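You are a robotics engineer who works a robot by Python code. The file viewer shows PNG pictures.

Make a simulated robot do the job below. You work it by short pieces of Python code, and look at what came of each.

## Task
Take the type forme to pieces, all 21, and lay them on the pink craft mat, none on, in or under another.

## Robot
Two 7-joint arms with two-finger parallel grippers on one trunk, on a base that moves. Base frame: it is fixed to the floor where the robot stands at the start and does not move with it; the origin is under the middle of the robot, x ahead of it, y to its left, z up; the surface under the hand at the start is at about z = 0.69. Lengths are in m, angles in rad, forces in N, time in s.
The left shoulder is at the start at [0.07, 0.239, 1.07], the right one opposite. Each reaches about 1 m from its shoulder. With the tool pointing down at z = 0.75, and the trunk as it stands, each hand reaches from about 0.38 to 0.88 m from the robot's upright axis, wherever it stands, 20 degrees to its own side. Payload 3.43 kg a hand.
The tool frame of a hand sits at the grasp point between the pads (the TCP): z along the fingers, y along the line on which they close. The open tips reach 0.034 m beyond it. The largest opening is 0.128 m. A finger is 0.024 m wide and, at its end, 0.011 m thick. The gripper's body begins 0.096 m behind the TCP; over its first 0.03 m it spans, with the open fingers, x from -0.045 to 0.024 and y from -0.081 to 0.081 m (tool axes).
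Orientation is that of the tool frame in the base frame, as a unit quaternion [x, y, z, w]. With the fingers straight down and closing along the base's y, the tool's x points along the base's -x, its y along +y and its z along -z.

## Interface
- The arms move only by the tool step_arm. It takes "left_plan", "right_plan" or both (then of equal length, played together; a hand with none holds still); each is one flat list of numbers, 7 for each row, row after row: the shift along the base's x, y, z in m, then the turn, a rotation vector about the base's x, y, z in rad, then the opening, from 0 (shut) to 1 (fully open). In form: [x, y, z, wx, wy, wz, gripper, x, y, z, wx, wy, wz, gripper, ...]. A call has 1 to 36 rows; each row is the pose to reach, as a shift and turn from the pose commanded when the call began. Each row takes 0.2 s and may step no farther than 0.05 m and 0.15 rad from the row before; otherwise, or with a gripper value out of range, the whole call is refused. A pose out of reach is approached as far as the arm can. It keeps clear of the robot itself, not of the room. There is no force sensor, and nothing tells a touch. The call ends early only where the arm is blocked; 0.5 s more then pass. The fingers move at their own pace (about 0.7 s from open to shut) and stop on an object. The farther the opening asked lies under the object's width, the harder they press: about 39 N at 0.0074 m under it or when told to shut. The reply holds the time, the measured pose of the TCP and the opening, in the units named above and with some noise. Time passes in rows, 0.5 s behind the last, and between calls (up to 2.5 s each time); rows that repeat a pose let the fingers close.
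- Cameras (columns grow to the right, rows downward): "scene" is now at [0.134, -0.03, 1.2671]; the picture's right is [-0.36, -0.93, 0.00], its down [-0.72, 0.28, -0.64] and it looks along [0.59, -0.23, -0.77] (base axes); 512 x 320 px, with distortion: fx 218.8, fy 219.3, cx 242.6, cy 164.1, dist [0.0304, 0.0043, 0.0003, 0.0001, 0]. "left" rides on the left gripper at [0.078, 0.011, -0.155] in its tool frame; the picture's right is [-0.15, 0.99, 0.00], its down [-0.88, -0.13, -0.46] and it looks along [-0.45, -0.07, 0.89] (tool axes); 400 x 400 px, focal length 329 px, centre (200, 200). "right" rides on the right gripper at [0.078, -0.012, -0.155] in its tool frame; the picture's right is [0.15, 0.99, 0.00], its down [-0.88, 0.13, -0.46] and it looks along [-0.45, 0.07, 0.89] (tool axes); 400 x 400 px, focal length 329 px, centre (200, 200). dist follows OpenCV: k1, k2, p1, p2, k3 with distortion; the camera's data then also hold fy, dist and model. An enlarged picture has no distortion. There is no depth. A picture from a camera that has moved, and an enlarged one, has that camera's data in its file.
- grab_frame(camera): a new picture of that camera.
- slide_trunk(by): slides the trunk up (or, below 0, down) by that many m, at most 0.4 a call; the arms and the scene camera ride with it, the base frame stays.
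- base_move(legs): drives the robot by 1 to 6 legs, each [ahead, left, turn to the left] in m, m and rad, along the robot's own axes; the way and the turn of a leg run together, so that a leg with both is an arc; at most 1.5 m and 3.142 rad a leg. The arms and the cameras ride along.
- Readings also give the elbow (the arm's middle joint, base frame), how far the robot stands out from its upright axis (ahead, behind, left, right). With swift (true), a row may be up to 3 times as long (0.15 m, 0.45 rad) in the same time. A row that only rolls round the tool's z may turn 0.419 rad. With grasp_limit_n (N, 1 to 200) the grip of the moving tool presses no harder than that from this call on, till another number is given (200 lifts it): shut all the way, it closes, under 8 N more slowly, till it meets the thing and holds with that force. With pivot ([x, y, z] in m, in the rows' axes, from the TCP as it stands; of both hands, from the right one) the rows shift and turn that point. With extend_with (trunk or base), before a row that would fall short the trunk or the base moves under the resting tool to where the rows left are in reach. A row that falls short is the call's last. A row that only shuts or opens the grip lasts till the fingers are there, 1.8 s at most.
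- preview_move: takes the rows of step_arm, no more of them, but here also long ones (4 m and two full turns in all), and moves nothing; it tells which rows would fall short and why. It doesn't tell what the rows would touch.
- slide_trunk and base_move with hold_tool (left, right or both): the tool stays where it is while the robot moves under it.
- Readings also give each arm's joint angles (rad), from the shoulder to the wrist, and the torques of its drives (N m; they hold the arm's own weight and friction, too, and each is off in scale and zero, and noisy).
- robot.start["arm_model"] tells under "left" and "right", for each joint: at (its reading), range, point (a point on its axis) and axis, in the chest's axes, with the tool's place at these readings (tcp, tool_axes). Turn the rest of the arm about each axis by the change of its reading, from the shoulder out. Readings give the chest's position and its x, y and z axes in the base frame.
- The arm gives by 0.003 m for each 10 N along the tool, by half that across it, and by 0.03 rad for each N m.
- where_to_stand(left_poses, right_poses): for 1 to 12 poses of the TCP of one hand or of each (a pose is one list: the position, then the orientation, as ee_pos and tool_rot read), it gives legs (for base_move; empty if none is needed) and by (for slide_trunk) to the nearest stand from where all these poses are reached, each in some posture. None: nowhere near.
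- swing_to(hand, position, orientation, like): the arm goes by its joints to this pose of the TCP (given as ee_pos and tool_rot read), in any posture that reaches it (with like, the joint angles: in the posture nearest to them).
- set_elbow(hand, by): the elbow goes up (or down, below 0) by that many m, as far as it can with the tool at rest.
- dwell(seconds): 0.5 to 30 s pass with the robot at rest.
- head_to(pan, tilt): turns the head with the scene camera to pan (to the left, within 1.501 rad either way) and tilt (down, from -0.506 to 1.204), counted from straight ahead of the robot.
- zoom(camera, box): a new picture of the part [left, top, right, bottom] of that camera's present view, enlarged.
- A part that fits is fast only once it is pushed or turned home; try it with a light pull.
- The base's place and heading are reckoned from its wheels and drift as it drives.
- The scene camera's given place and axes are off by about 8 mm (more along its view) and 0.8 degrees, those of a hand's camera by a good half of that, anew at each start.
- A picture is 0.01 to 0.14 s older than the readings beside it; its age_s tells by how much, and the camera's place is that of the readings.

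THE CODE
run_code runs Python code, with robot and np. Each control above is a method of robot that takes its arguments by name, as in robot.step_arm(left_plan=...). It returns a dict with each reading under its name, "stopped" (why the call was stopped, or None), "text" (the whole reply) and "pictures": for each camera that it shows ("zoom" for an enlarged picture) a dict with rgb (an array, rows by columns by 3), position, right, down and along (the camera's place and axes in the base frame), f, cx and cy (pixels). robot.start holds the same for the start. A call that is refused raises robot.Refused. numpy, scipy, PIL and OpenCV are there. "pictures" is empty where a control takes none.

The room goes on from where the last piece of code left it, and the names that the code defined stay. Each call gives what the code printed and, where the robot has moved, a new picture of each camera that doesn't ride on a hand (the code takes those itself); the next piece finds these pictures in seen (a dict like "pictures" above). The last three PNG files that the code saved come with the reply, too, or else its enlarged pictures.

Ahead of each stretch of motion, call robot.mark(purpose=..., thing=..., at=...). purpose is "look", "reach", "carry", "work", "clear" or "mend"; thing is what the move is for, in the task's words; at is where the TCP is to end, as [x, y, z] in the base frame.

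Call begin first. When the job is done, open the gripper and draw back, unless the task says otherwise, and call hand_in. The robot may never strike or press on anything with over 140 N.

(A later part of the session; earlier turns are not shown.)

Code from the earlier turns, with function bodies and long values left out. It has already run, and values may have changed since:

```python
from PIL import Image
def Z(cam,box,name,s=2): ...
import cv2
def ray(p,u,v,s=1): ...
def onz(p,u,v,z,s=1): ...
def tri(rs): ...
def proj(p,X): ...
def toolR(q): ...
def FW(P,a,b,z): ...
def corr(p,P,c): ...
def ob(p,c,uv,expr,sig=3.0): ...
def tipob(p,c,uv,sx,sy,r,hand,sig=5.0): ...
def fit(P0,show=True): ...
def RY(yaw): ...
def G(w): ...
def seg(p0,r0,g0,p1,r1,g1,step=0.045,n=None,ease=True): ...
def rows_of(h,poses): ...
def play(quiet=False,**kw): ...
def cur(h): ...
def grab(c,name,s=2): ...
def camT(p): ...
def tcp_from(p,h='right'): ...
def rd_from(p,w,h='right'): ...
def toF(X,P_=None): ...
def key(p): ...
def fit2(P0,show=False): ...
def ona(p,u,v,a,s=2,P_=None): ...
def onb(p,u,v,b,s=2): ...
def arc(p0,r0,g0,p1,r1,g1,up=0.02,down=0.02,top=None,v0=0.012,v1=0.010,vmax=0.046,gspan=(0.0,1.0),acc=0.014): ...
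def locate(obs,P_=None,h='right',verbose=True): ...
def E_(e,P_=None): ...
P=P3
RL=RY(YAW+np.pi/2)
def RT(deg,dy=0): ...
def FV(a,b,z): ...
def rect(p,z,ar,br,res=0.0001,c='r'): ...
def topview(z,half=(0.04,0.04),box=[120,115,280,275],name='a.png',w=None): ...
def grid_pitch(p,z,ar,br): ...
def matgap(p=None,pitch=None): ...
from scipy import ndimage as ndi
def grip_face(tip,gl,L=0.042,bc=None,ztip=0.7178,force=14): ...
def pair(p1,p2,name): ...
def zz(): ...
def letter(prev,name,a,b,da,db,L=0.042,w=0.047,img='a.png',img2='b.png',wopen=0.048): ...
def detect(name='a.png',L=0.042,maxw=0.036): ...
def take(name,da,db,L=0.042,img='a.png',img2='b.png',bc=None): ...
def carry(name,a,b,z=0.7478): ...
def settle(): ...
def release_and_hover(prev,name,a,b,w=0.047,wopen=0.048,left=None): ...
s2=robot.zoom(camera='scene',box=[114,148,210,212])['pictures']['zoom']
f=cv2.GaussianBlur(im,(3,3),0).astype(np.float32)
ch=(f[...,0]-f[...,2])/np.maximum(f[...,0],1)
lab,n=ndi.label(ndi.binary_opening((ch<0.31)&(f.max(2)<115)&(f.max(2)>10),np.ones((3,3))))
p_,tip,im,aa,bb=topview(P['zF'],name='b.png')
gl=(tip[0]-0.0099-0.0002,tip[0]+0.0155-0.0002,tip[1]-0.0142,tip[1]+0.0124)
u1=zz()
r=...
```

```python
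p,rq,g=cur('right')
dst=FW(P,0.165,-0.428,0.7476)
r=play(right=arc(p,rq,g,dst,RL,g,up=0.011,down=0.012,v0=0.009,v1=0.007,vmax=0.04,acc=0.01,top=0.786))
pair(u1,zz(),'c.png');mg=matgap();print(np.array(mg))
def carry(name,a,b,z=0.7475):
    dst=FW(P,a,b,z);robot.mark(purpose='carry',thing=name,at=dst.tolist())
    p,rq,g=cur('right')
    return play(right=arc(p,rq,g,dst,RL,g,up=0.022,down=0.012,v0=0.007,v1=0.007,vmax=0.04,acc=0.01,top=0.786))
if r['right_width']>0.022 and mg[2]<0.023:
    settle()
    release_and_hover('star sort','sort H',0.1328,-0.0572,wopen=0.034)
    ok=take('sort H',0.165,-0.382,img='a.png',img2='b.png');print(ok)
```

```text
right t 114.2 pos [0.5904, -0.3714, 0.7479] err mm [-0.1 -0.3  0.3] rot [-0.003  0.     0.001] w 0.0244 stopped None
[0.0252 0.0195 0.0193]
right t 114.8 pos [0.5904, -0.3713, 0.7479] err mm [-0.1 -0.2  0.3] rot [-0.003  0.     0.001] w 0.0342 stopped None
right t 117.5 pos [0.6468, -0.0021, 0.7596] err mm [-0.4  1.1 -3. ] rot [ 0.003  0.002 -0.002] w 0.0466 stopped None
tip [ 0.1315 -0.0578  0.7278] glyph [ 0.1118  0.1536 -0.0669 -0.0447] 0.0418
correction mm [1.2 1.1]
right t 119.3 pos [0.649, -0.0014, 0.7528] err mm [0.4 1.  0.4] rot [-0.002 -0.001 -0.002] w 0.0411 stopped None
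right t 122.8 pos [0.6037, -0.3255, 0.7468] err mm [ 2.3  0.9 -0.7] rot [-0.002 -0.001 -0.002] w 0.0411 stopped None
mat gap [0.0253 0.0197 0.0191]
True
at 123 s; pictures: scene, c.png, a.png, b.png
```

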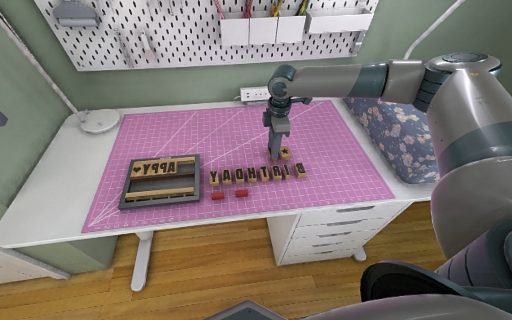

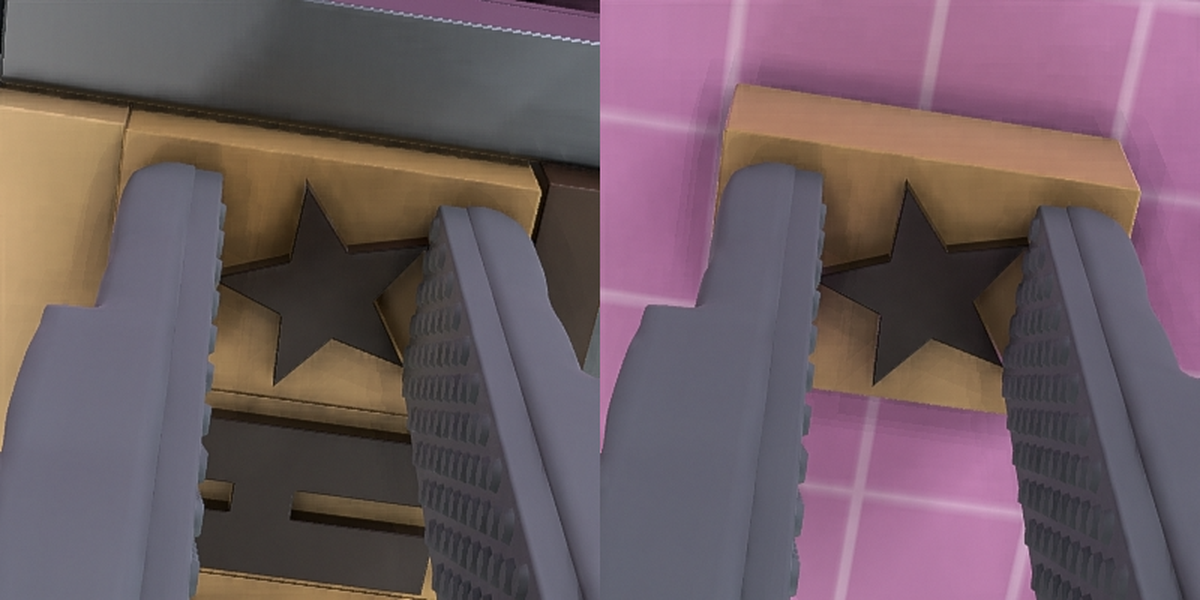

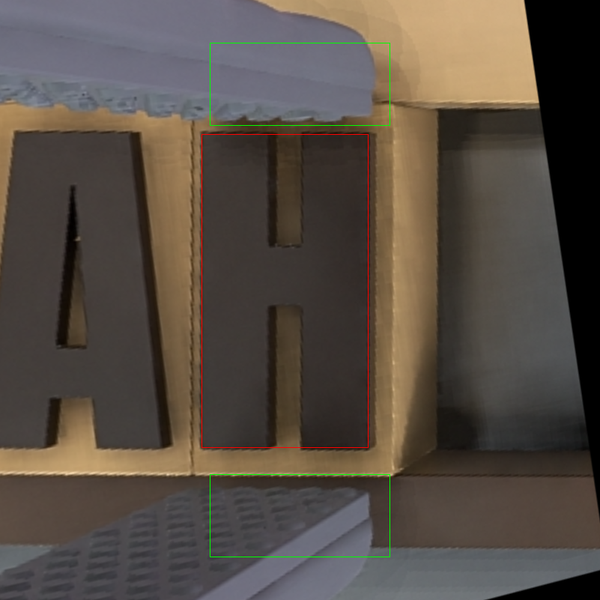

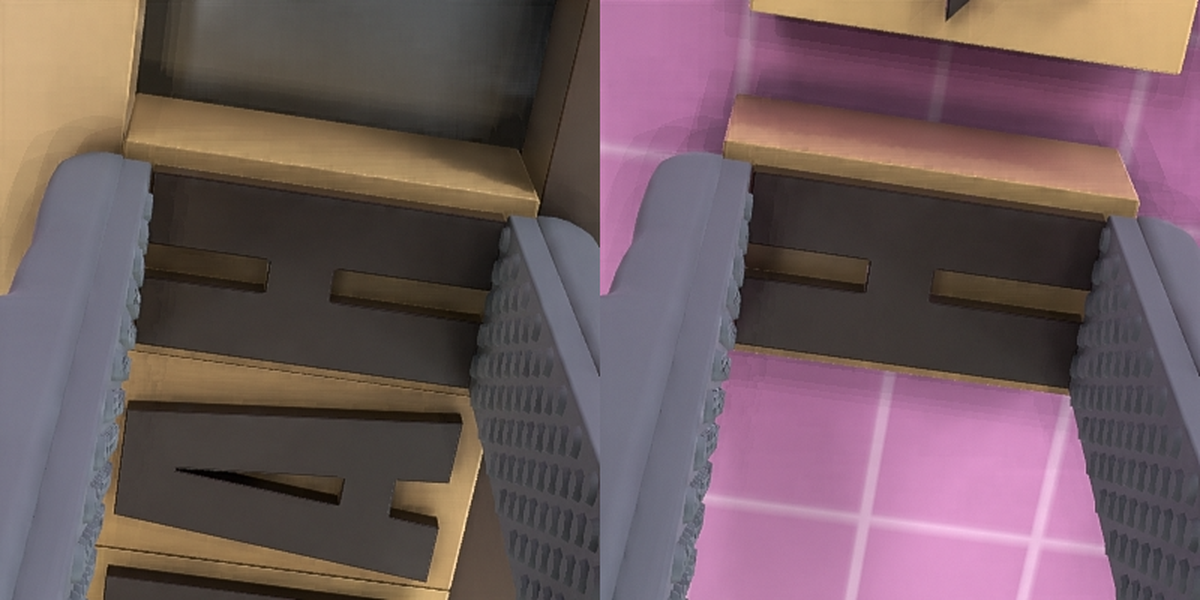

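```python
release_and_hover('sort H','sort A',0.1330,-0.0278)
ok=take('sort A',0.165,-0.339,img='a.png',img2='b.png');print(ok)
if ok:
    settle()
    release_and_hover('sort A','sort P',0.1330,-0.0005)
    ok=take('sort P',0.165,-0.296,img='a.png',img2='c.png');print(ok)
```

```text
right t 123.3 pos [0.6039, -0.3253, 0.7467] err mm [ 2.5  1.1 -0.8] rot [-0.002 -0.001 -0.002] w 0.0484 stopped None
right t 126.0 pos [0.6535, 0.0274, 0.7624] err mm [-0.8  2.1 -0.2] rot [ 0.003  0.005 -0.002] w 0.0471 stopped None
tip [ 0.1323 -0.0264  0.7278] glyph [ 0.1122  0.1536 -0.0385 -0.0153] 0.0414
correction mm [ 0.6 -0.9]
right t 127.8 pos [0.6553, 0.0252, 0.7527] err mm [0.6 0.9 0.3] rot [ 0.001 -0.002 -0.002] w 0.0415 stopped None
right t 131.3 pos [0.6113, -0.2847, 0.7465] err mm [-0.3 -0.1 -1. ] rot [ 0.001 -0.002 -0.002] w 0.0414 stopped None
mat gap [0.0251 0.0186 0.0192]
True
right t 132.3 pos [0.6113, -0.2842, 0.7464] err mm [-0.3  0.4 -1.1] rot [ 0.     0.    -0.002] w 0.0485 stopped None
right t 135.0 pos [0.6613, 0.053, 0.7616] err mm [ 0.5  1.2 -1. ] rot [-0.001  0.007 -0.002] w 0.0471 stopped None
tip [0.1325 0.0008 0.7277] glyph [ 0.1127  0.154  -0.0096  0.012 ] 0.0413
correction mm [ 0.9 -0.8]
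right t 136.9 pos [0.6611, 0.0521, 0.7545] err mm [-0.3  1.2  2.1] rot [-0.002  0.003 -0.003] w 0.0412 stopped None
right t 140.2 pos [0.6206, -0.242, 0.7477] err mm [-1.2  0.8  0.2] rot [ 0.003 -0.    -0.002] w 0.0412 stopped None
mat gap [0.0251 0.0187 0.0191]
True
at 140 s; pictures: scene, b.png, a.png, c.png
```

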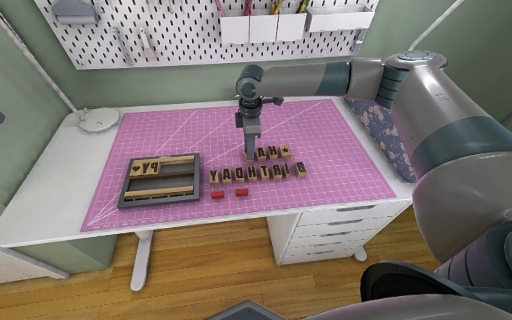

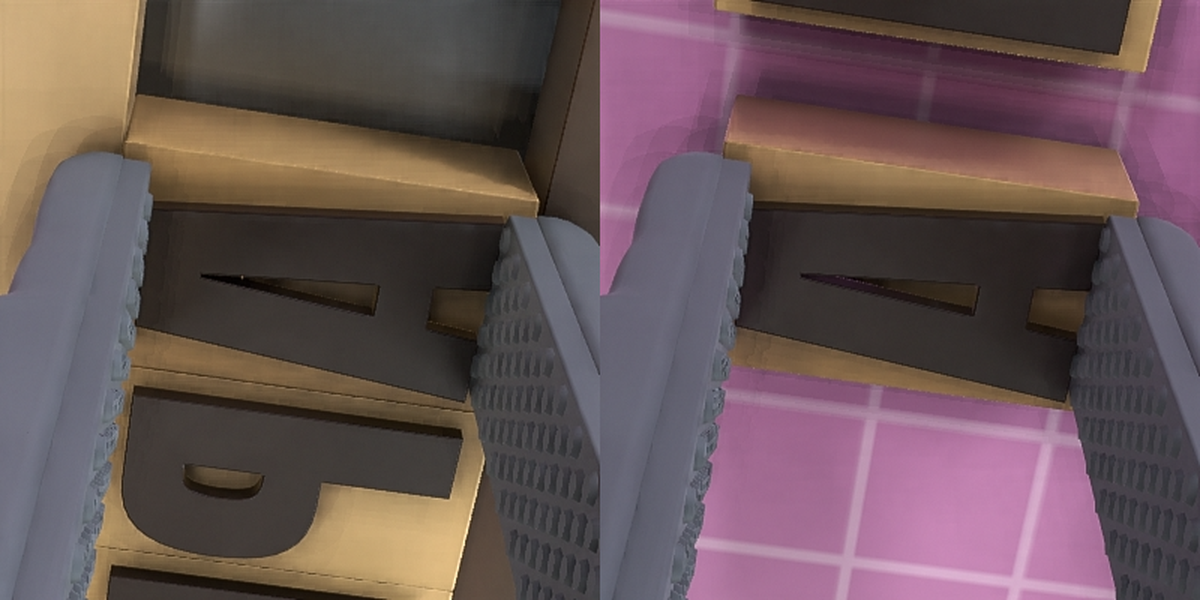

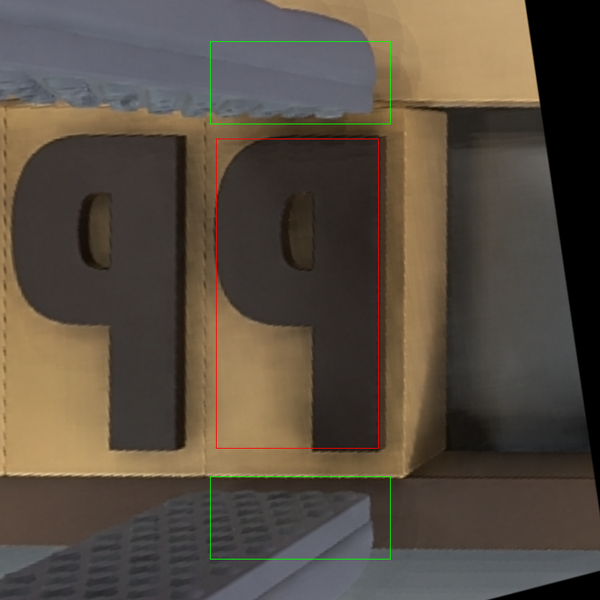

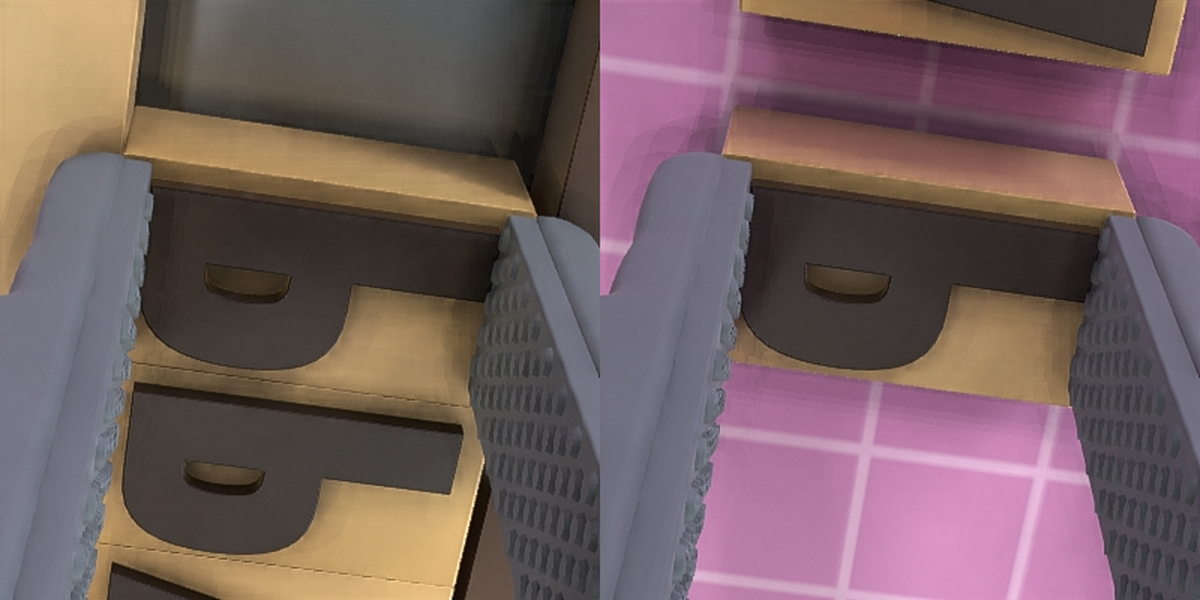

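```python
release_and_hover('sort P','second sort P',0.1332,0.0262)
ok=take('second sort P',0.165,-0.253,img='a.png',img2='b.png');print(ok)
if ok:
    settle()
    release_and_hover('second sort P','sort Y',0.1332,0.0540)
    ok=take('sort Y',0.165,-0.210,img='a.png',img2='c.png');print(ok)
```

```text
right t 140.8 pos [0.6203, -0.2422, 0.7476] err mm [-1.5  0.6  0.1] rot [ 0.003 -0.    -0.002] w 0.0482 stopped None
right t 143.4 pos [0.6651, 0.0779, 0.7615] err mm [-2.2  0.2 -1.1] rot [ 0.001 -0.004 -0.002] w 0.047 stopped None
tip [0.1311 0.0262 0.7278] glyph [0.1117 0.1531 0.0176 0.0394] 0.0414
correction mm [1.3 1.2]
right t 145.9 pos [0.6685, 0.08, 0.7538] err mm [-0.4  1.4  1.4] rot [-0.001  0.002  0.   ] w 0.0411 stopped None
right t 149.0 pos [0.6317, -0.2003, 0.7468] err mm [-0.3  0.7 -0.7] rot [ 0.001 -0.002  0.   ] w 0.041 stopped None
mat gap [0.0252 0.0195 0.0192]
True
right t 149.6 pos [0.6319, -0.2004, 0.7468] err mm [-0.1  0.6 -0.7] rot [0. 0. 0.] w 0.0478 stopped None
right t 152.1 pos [0.6735, 0.1049, 0.7612] err mm [-0.4  0.2 -1.4] rot [0.    0.    0.001] w 0.0473 stopped None
tip [0.1318 0.054  0.7283] glyph [0.1107 0.1523 0.0456 0.0672] 0.0416
correction mm [-0.3  1.2]
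right t 154.0 pos [0.6746, 0.1072, 0.7535] err mm [0.7 1.2 1.1] rot [-0.002 -0.001  0.001] w 0.0415 stopped None
right t 157.0 pos [0.6406, -0.1585, 0.7468] err mm [-1.6  0.8 -0.7] rot [-0.001  0.002  0.003] w 0.0413 stopped None
mat gap [0.0253 0.0196 0.0191]
True
at 157 s; pictures: scene, b.png, a.png, c.png
```

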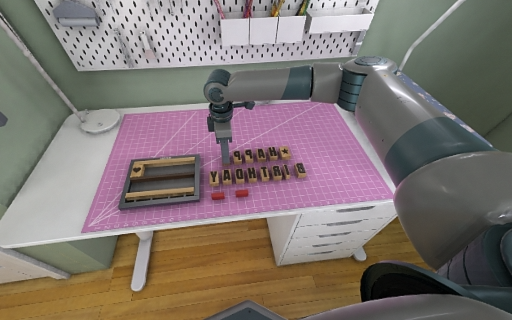

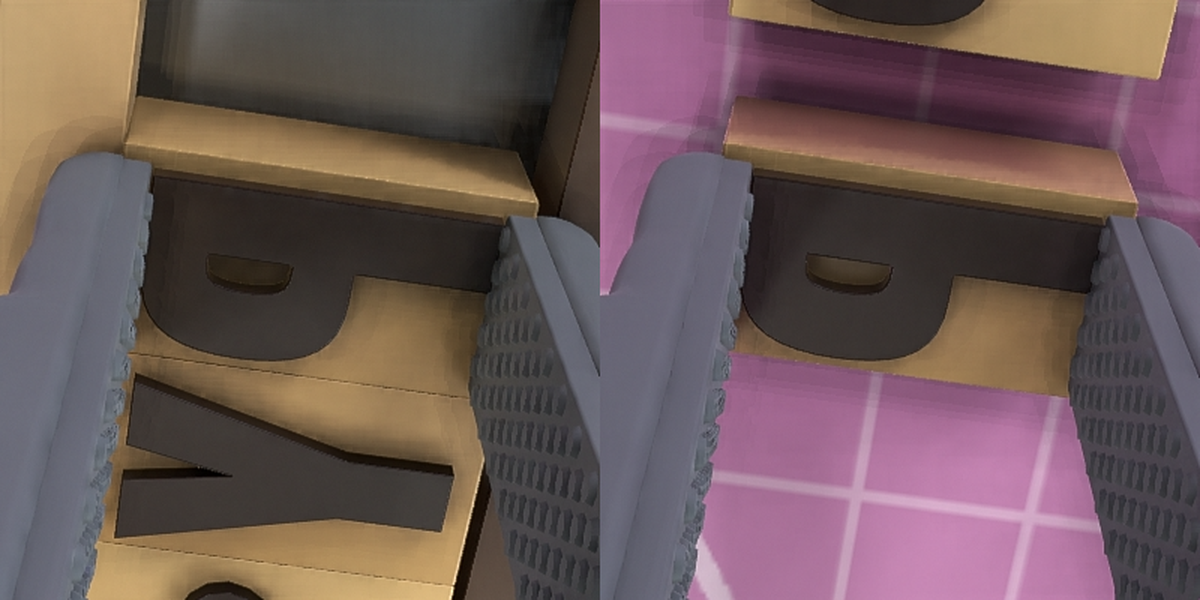

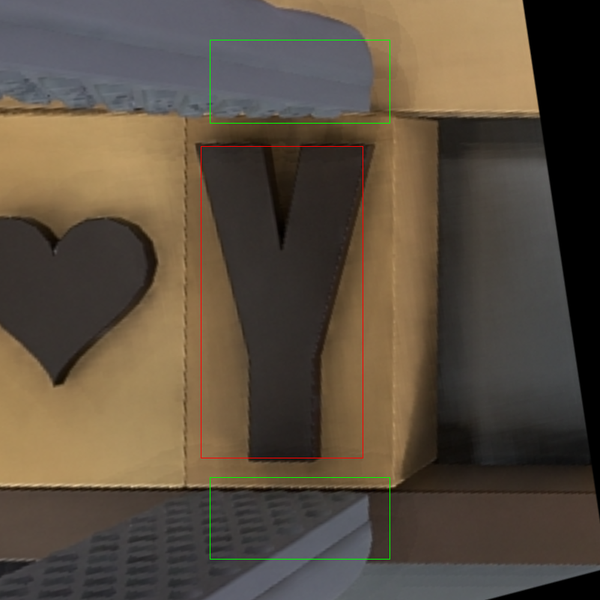

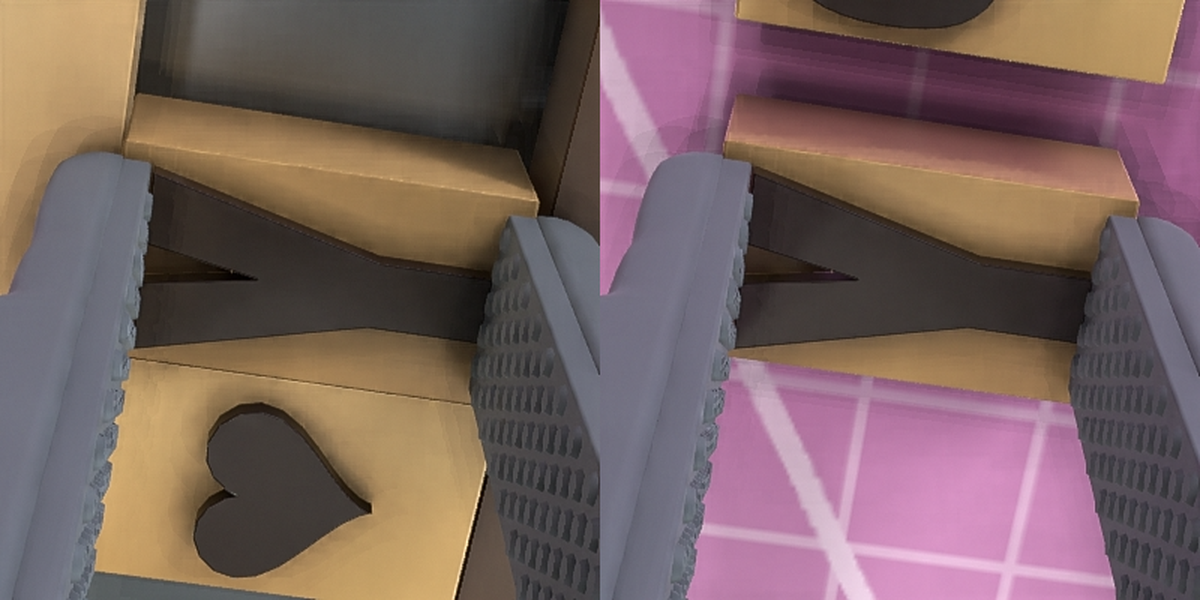

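```python
release_and_hover('sort Y','heart sort',0.1325,0.0858,w=0.031)
tip,gl=detect('a.png',L=0.0215)
```

```text
right t 157.6 pos [0.641, -0.1588, 0.7468] err mm [-1.2  0.5 -0.7] rot [-0.001  0.002  0.003] w 0.0485 stopped None
right t 160.1 pos [0.6791, 0.1365, 0.7629] err mm [-1.7  0.7  0.3] rot [ 0.002  0.001 -0.002] w 0.0309 stopped None
tip [0.1307 0.0858 0.7281] glyph [0.123  0.1433 0.0739 0.0981] 0.0203
at 160 s; pictures: scene, a.png
```

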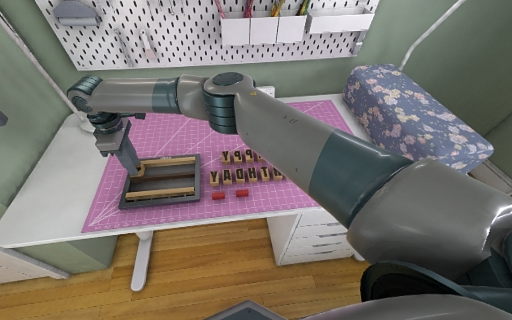

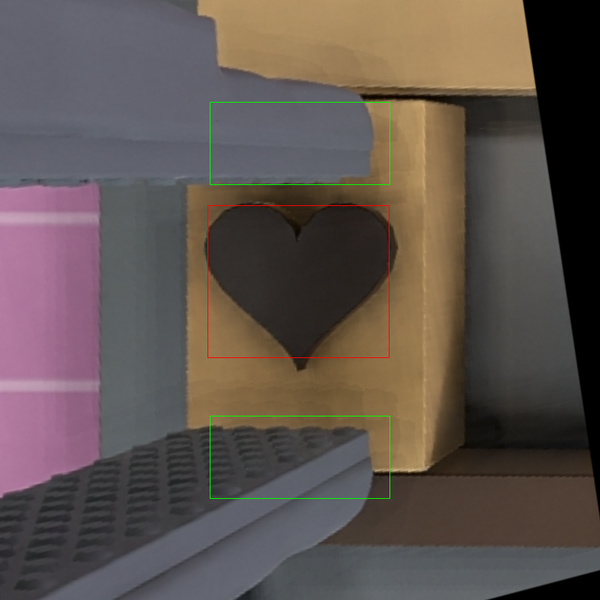

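```python
gl=(tip[0]-0.0096,tip[0]+0.0130,tip[1]-0.012,tip[1]+0.0127)
r=grip_face(tip,gl,L=0.0226,bc=tip[1]-0.0002)
u1=zz()
if 0.019<r['right_width']<0.024 and r['right_ee_pos'][2]<0.7548:
    r=carry('heart sort',0.165,-0.164)
    print(np.array(matgap()))
pair(u1,zz(),'a.png')
s2=robot.zoom(camera='scene',box=[114,148,210,212])['pictures']['zoom']
im,aa,bb=rect(s2,P['zU'],(-0.01,0.2),(-0.13,0.13),res=0.00025,c='s');Image.fromarray(im).save('b.png')
```

```text
correction mm [ 1.7 -0.2]
right t 162.1 pos [0.6816, 0.1378, 0.753] err mm [-0.8  2.6  0.6] rot [ 0.     0.    -0.002] w 0.0218 stopped None
right t 165.1 pos [0.6523, -0.1144, 0.7477] err mm [-0.8  0.2  0.2] rot [ 0.003  0.002 -0.002] w 0.0215 stopped None
[0.0253 0.0205 0.0196]
at 165 s; pictures: scene, a.png, b.png
```

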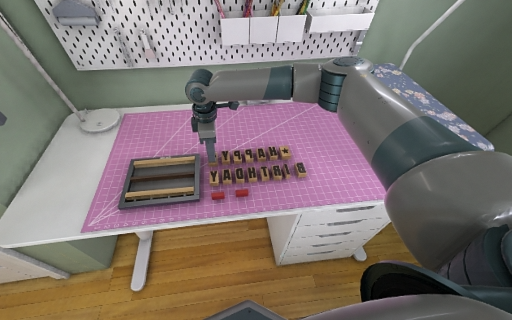

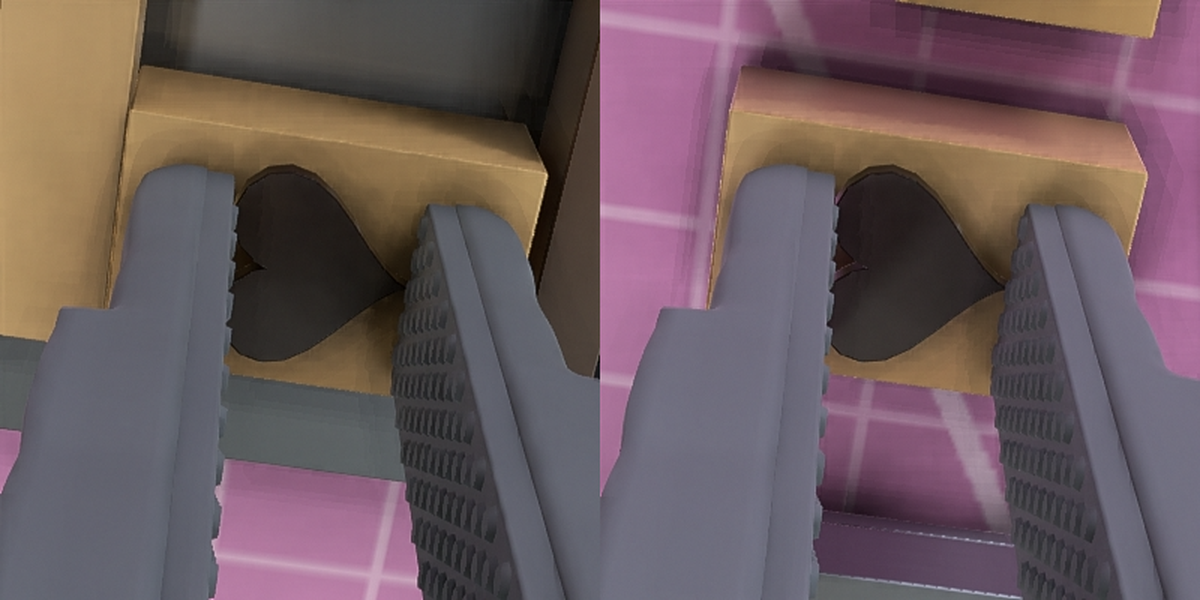

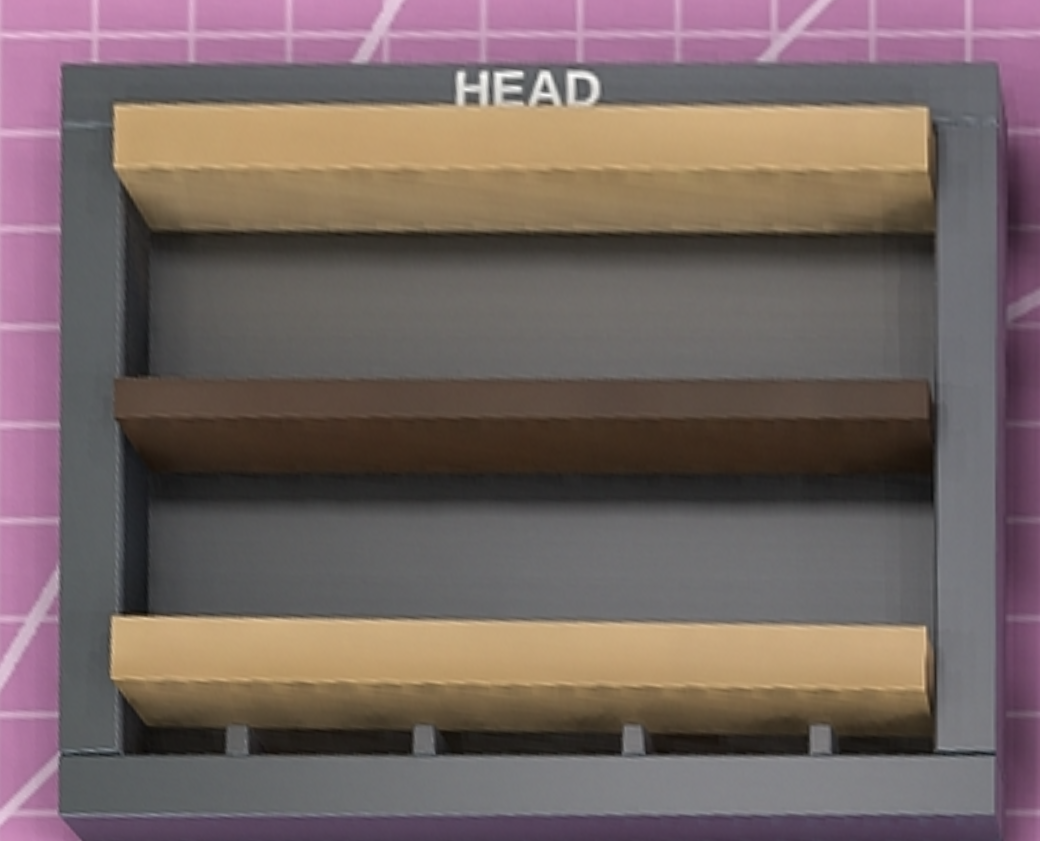

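```python
def hover_strip(prev,name,a,w,wopen,dy=0.0,up=0.008,top=0.78):
    p,rq,g=cur('right')
    robot.mark(purpose='clear',thing=prev,at=(p+[0,0,0.012]).tolist())
    play(right=[(p,rq,G(wopen))])
    robot.mark(purpose='reach',thing=name,at=FW(P,a,0,0.7464).tolist())
    return play(right=arc(p,rq,G(wopen),FW(P,a,0,0.760),RT(0,dy),G(w),up=up,down=0.004,v0=0.012,v1=0.010,gspan=(0.2,0.8),top=top))
p,rq,g=cur('right')
test=seg(p,rq,g,FW(P,0.166,0,0.76),RL,g)+seg(FW(P,0.166,0,0.76),RL,g,FW(P,0.312,-0.02,0.77),RL,g)+[(FW(P,0.312,-0.02,0.7414),RL,g)]
print(robot.preview_move(right_plan=rows_of('right',test))['text'])
hover_strip('heart sort','head strip (furniture)',0.166,0.030,0.031)
p_,tip,im,aa,bb=topview(P['zU'],half=(0.04,0.06),box=[110,70,290,250],name='a.png');print(tip)
```

```text
right hand would fall short: row 9, 10, 11 (row 9: the arm is stretched; short by 0.018 m and 0.0 rad; no clear posture reaches the last pose from here; it does with the base 0.1 m ahead and 0.0 to the left; it does with the tool turned by [-0.122, -0.506, 0.0] rad about the base axes; with extend_with the robot looks for a place from which the rows are in reach)
right t 165.6 pos [0.6524, -0.1146, 0.7477] err mm [-0.7 -0.   0.2] rot [ 0.002  0.001 -0.002] w 0.0305 stopped None
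right t 167.5 pos [0.6917, 0.0465, 0.7602] err mm [-1.3  2.   0.2] rot [ 0.001  0.006 -0.002] w 0.0305 stopped None
[0.1648 0.0001 0.7251]
at 167 s; pictures: scene, a.png
```

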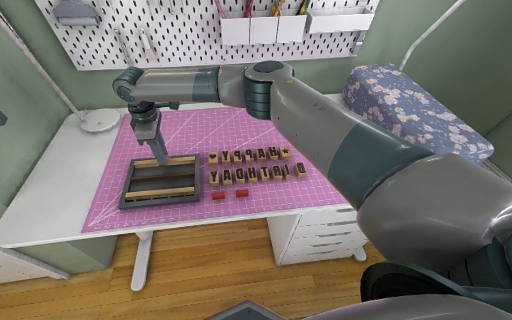

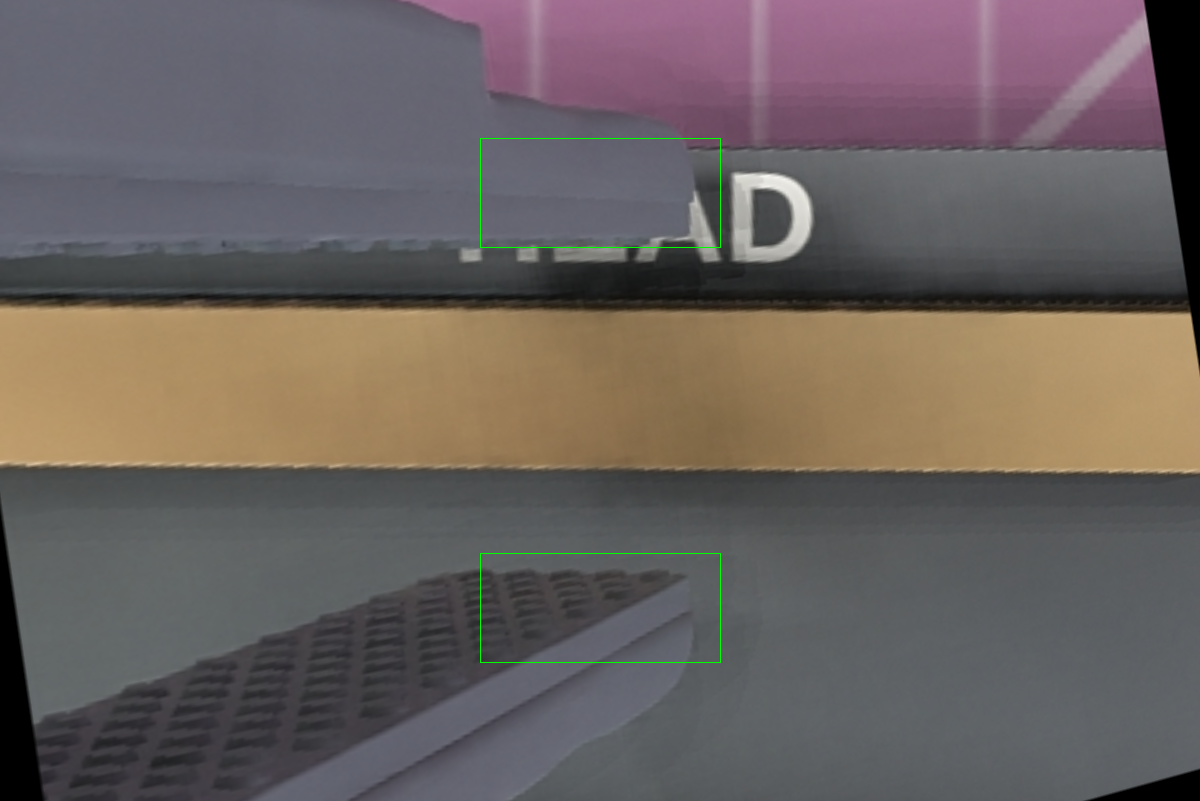

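```python
p,rq,g=cur('right')
for a_,b_ in [(0.312,-0.26),(0.302,-0.28)]:
    print(a_,b_,robot.preview_move(right_plan=rows_of('right',arc(p,rq,g,FW(P,a_,b_,0.7414),RL,g,up=0.01,down=0.015,top=0.79)))['text'])
t=p+FV(0.0005,0,0);t[2]=0.7464;rs=RT(0,-0.004)
r=play(right=[(t+[0,0,0.006],rs,g),(t+[0,0,0.001],rs,g),(t,rs,g),(t,rs,G(0.008))],grasp_limit_n=25)
u1=zz();Image.fromarray(u1['rgb']).resize((800,800)).save('a.png');print(r['right_joint torques'])
```

```text
0.312 -0.26 every row is in reach
0.302 -0.28 every row is in reach
right t 169.4 pos [0.6937, 0.0472, 0.7463] err mm [ 0.2  2.8 -0.1] rot [0.    0.003 0.005] w 0.0149 stopped None
[29.37, -0.6, 8.26, 1.77, -0.31, -0.73, -0.27]
at 169 s; pictures: scene, a.png
```

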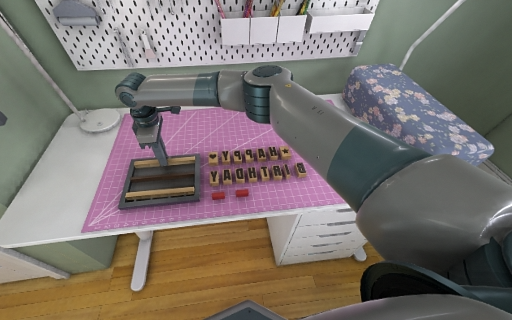

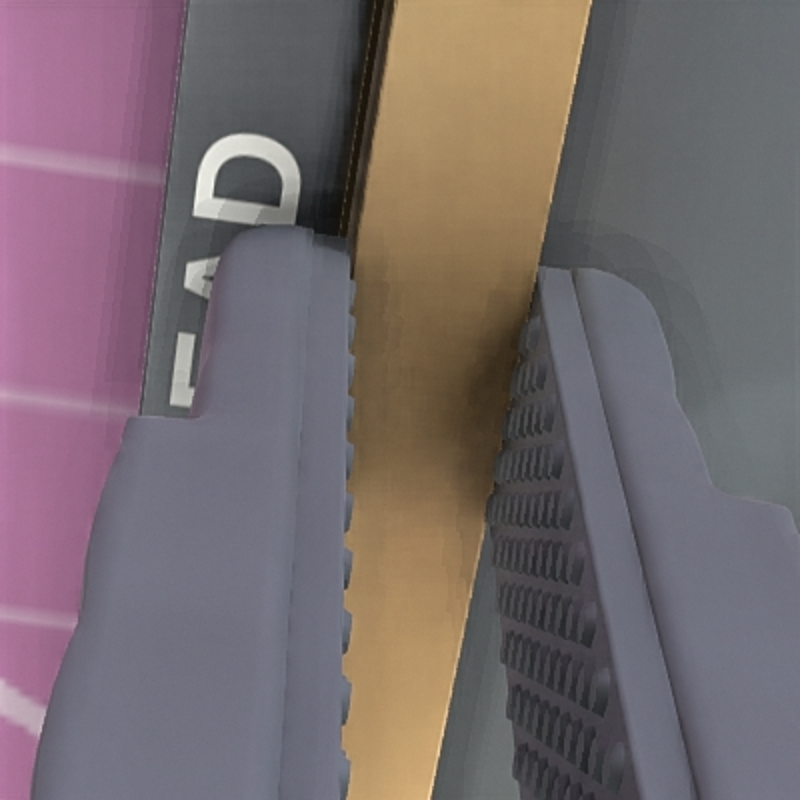

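```python
def carry_strip(name,a,b,z,up=0.032,top=0.792):
    dst=FW(P,a,b,z);robot.mark(purpose='carry',thing=name,at=dst.tolist())
    p,rq,g=cur('right')
    return play(right=arc(p,rq,g,dst,RL,g,up=up,down=0.026,v0=0.008,v1=0.008,vmax=0.04,acc=0.01,top=top))
r=carry_strip('head strip (furniture)',0.312,-0.27,0.7412)
pair(u1,zz(),'a.png');print(np.array(matgap()),r['right_joint torques'])
s2=Z('scene',[110,110,320,220],'b.png')
```

```text
right t 173.1 pos [0.7701, -0.2528, 0.7406] err mm [-0.7 -0.4 -0.6] rot [0. 0. 0.] w 0.0149 stopped None
[0.0252 0.0123 0.0124] [30.91, 2.28, 7.59, 2.53, -0.48, -0.28, -0.16]
2.46 times; it has an f, cx and cy of its own (320, 512, 3) {'position': array([ 0.1343, -0.0294,  1.2975]), 'right': array([-0.3602, -0.9329,  0.0023]), 'down': array([-0.7197,  0.2763, -0.6369]), 'along': array([ 0.5935, -0.231 , -0.7709]), 'f': 538.2, 'cx': 322.3, 'cy': 157.8, 'age_s': 0.03}
at 173 s; pictures: scene, a.png, b.png
```

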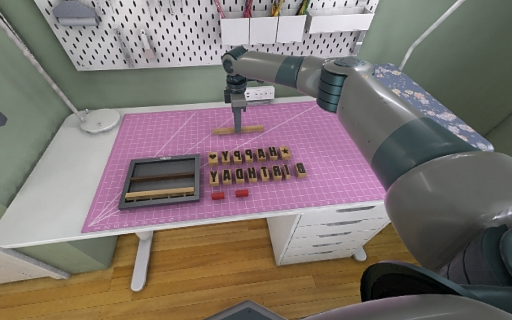

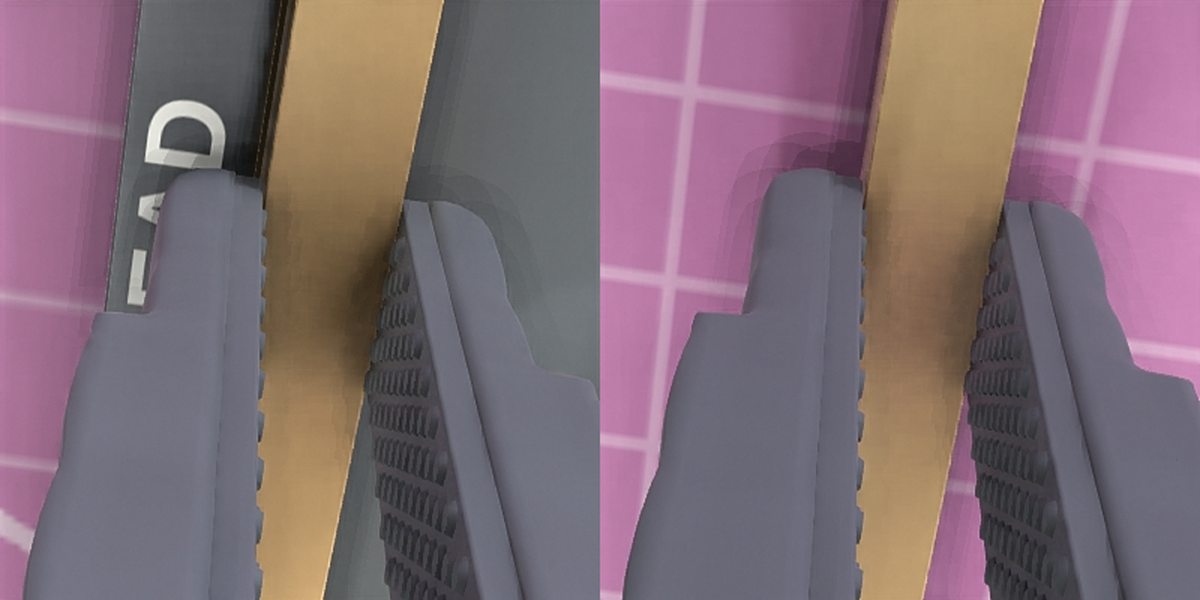

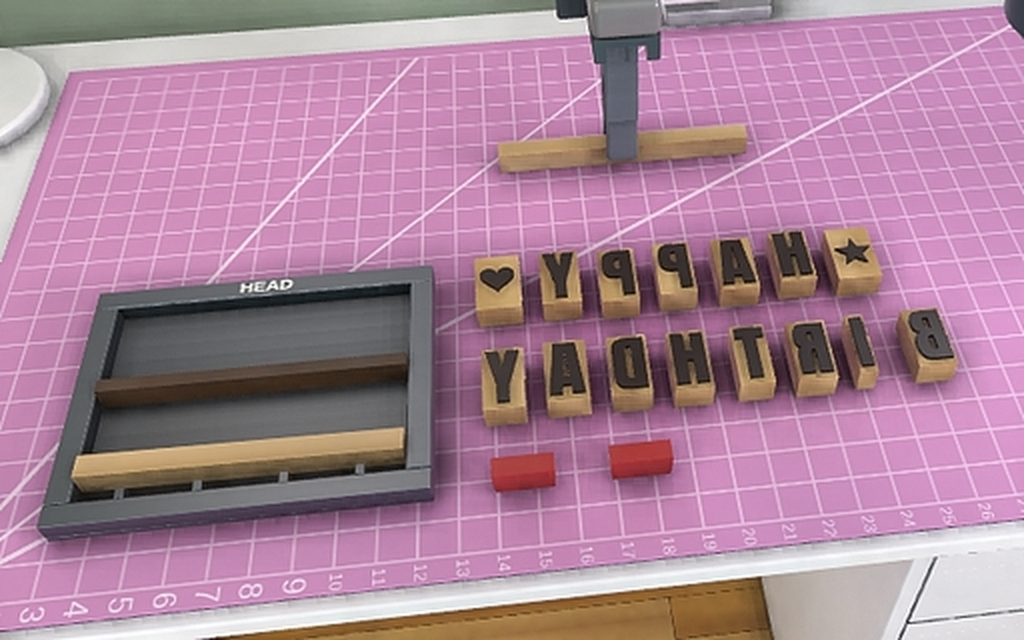

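```python
hover_strip('head strip (furniture)','dark strip (reglet)',0.1008,0.026,0.028,up=0.018,top=0.785)
p_,tip,im,aa,bb=topview(P['zU'],half=(0.04,0.06),box=[110,70,290,250],name='a.png');print(tip)
```

```text
right t 173.6 pos [0.77, -0.2529, 0.7404] err mm [-0.8 -0.5 -0.8] rot [0.002 0.001 0.   ] w 0.0281 stopped None
right t 176.3 pos [0.6302, 0.0594, 0.7599] err mm [ 0.6 -0.6 -0.1] rot [ 0.001 -0.002 -0.002] w 0.027 stopped None
[0.1002 0.0001 0.7256]
at 176 s; pictures: scene, a.png
```

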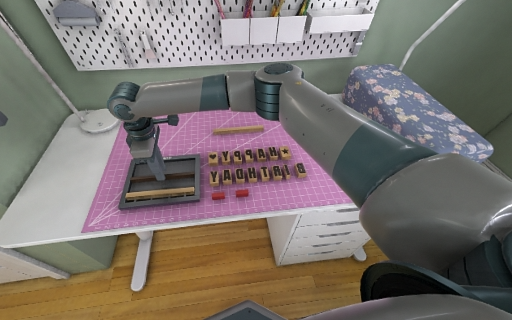

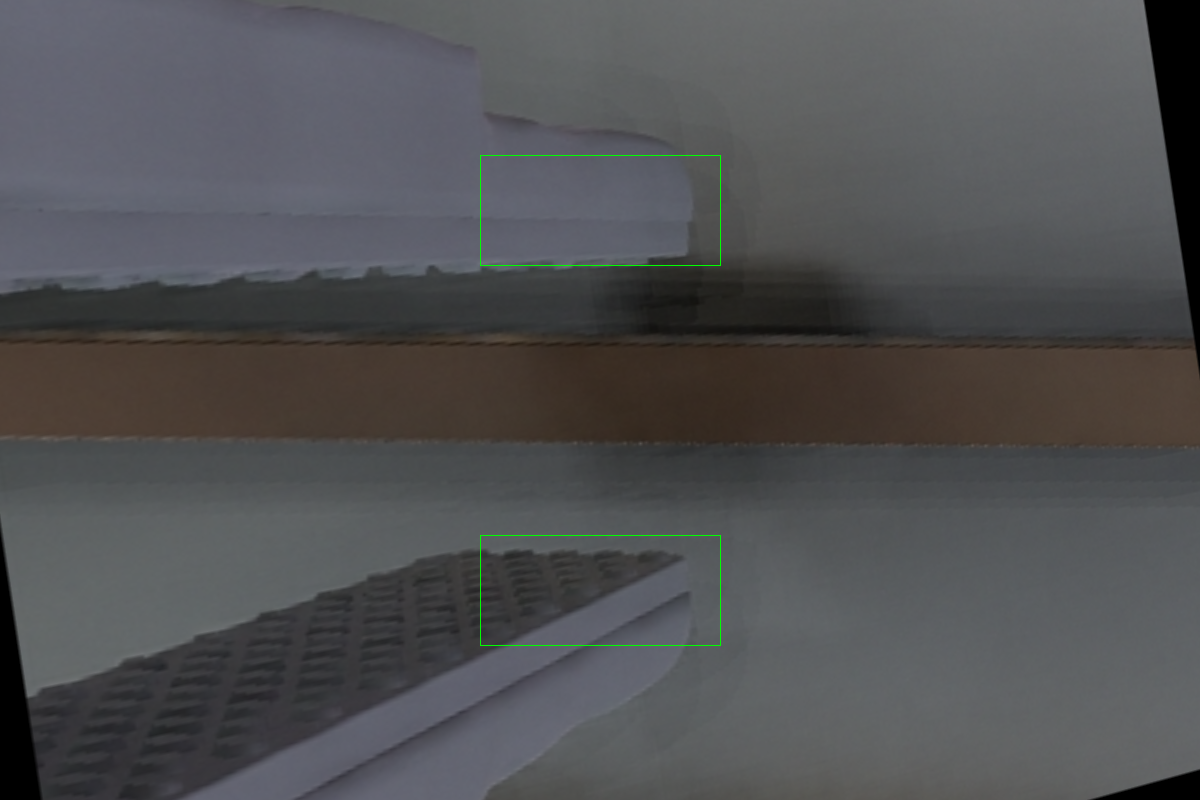

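```python
p,rq,g=cur('right')
t=p+FV(0.0007,0,0);t[2]=0.7430;rs=RT(0,-0.005)
r=play(right=[(t+[0,0,0.008],rs,g),(t+[0,0,0.001],rs,g),(t,rs,g),(t,rs,G(0.002))],grasp_limit_n=25)
u1=zz();zpick=(r['right_ee_pos'][2]+tcp_from(u1)[0][2])/2;print(zpick)
if 0.007<r['right_width']<0.011:
    r=carry_strip('dark strip (reglet)',0.270,-0.27,zpick-0.0052)
    print(np.array(matgap()),r['right_joint torques'])
pair(u1,zz(),'a.png')
s2=Z('scene',[110,110,320,220],'b.png')
```

```text
right t 178.4 pos [0.6312, 0.0604, 0.742] err mm [ 0.9  0.6 -1. ] rot [-0.001  0.002  0.005] w 0.009 stopped None
0.7425034856202438
right t 182.2 pos [0.7302, -0.2429, 0.7364] err mm [ 0.2 -0.4 -0.9] rot [-0.001  0.002  0.001] w 0.0089 stopped None
[0.0253 0.0095 0.0084] [29.35, 1.06, 9.02, 2.29, -0.45, -0.13, -0.29]
2.46 times; it has an f, cx and cy of its own (320, 512, 3) {'position': array([ 0.1341, -0.0294,  1.2929]), 'right': array([-0.3602, -0.9329,  0.0022]), 'down': array([-0.7196,  0.2763, -0.637 ]), 'along': array([ 0.5937, -0.231 , -0.7708]), 'f': 538.2, 'cx': 322.3, 'cy': 157.8, 'age_s': 0.035}
at 182 s; pictures: scene, a.png, b.png
```

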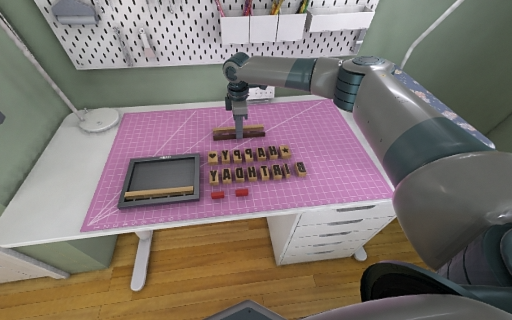

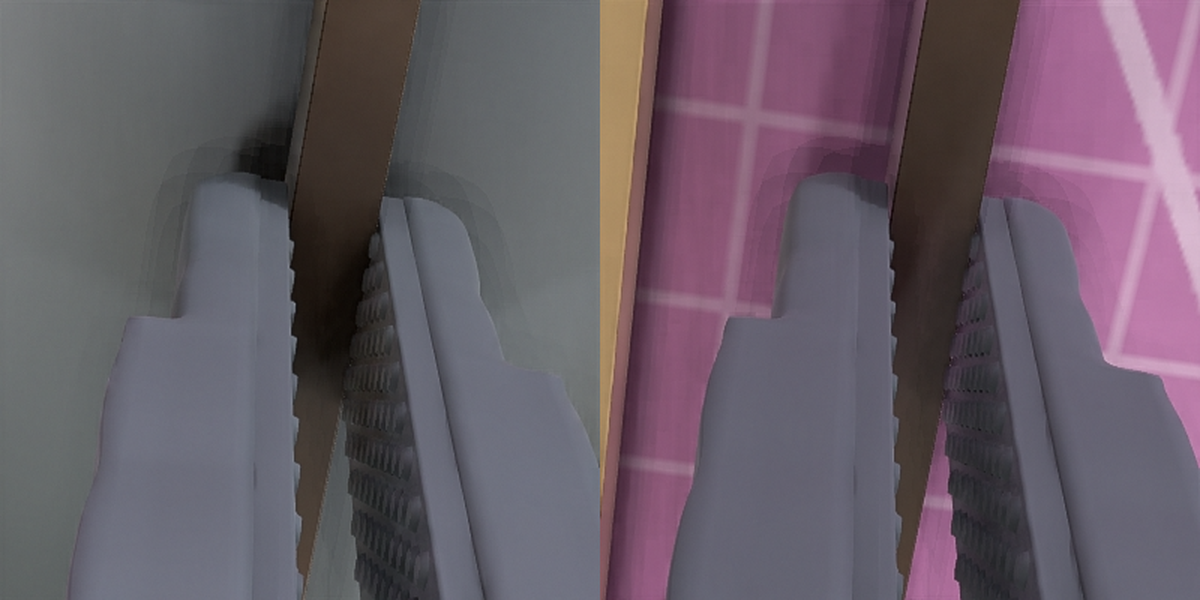

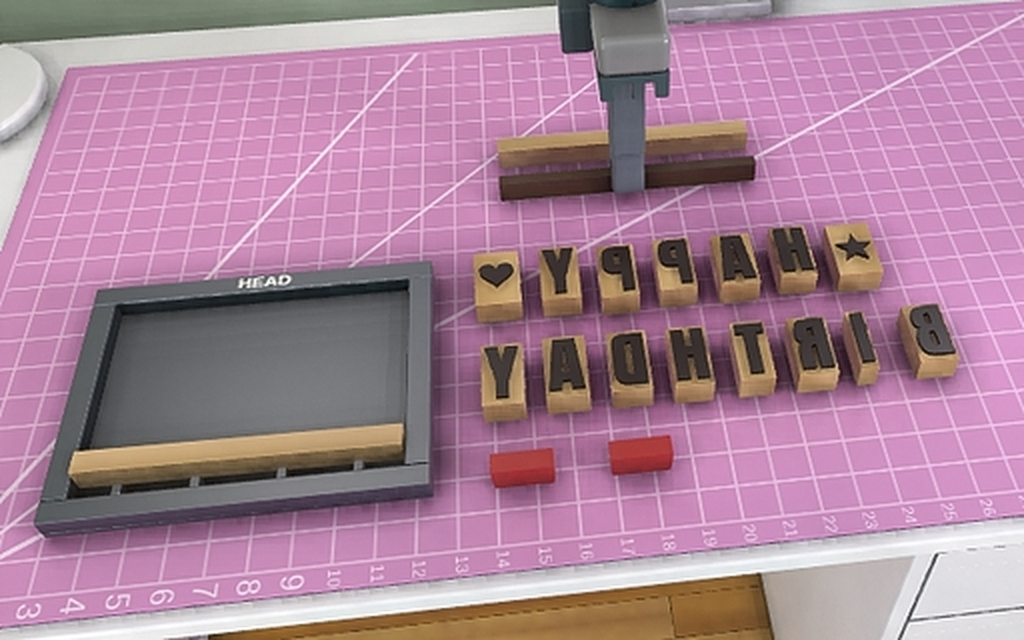

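```python
hover_strip('dark strip (reglet)','foot strip (furniture)',0.0378,0.030,0.022,dy=-0.016,up=0.022,top=0.785)
p_,tip,im,aa,bb=topview(P['zU'],half=(0.04,0.06),box=[110,70,290,250],name='a.png');print(tip)
```

```text
right t 182.7 pos [0.7299, -0.243, 0.7363] err mm [-0.1 -0.5 -1. ] rot [-0.001  0.002  0.001] w 0.0216 stopped None
right t 185.8 pos [0.5703, 0.0766, 0.759] err mm [ 1.9  1.7 -1. ] rot [-0.006 -0.002  0.004] w 0.0305 stopped None
[0.0383 0.0029 0.7244]
at 186 s; pictures: scene, a.png
```

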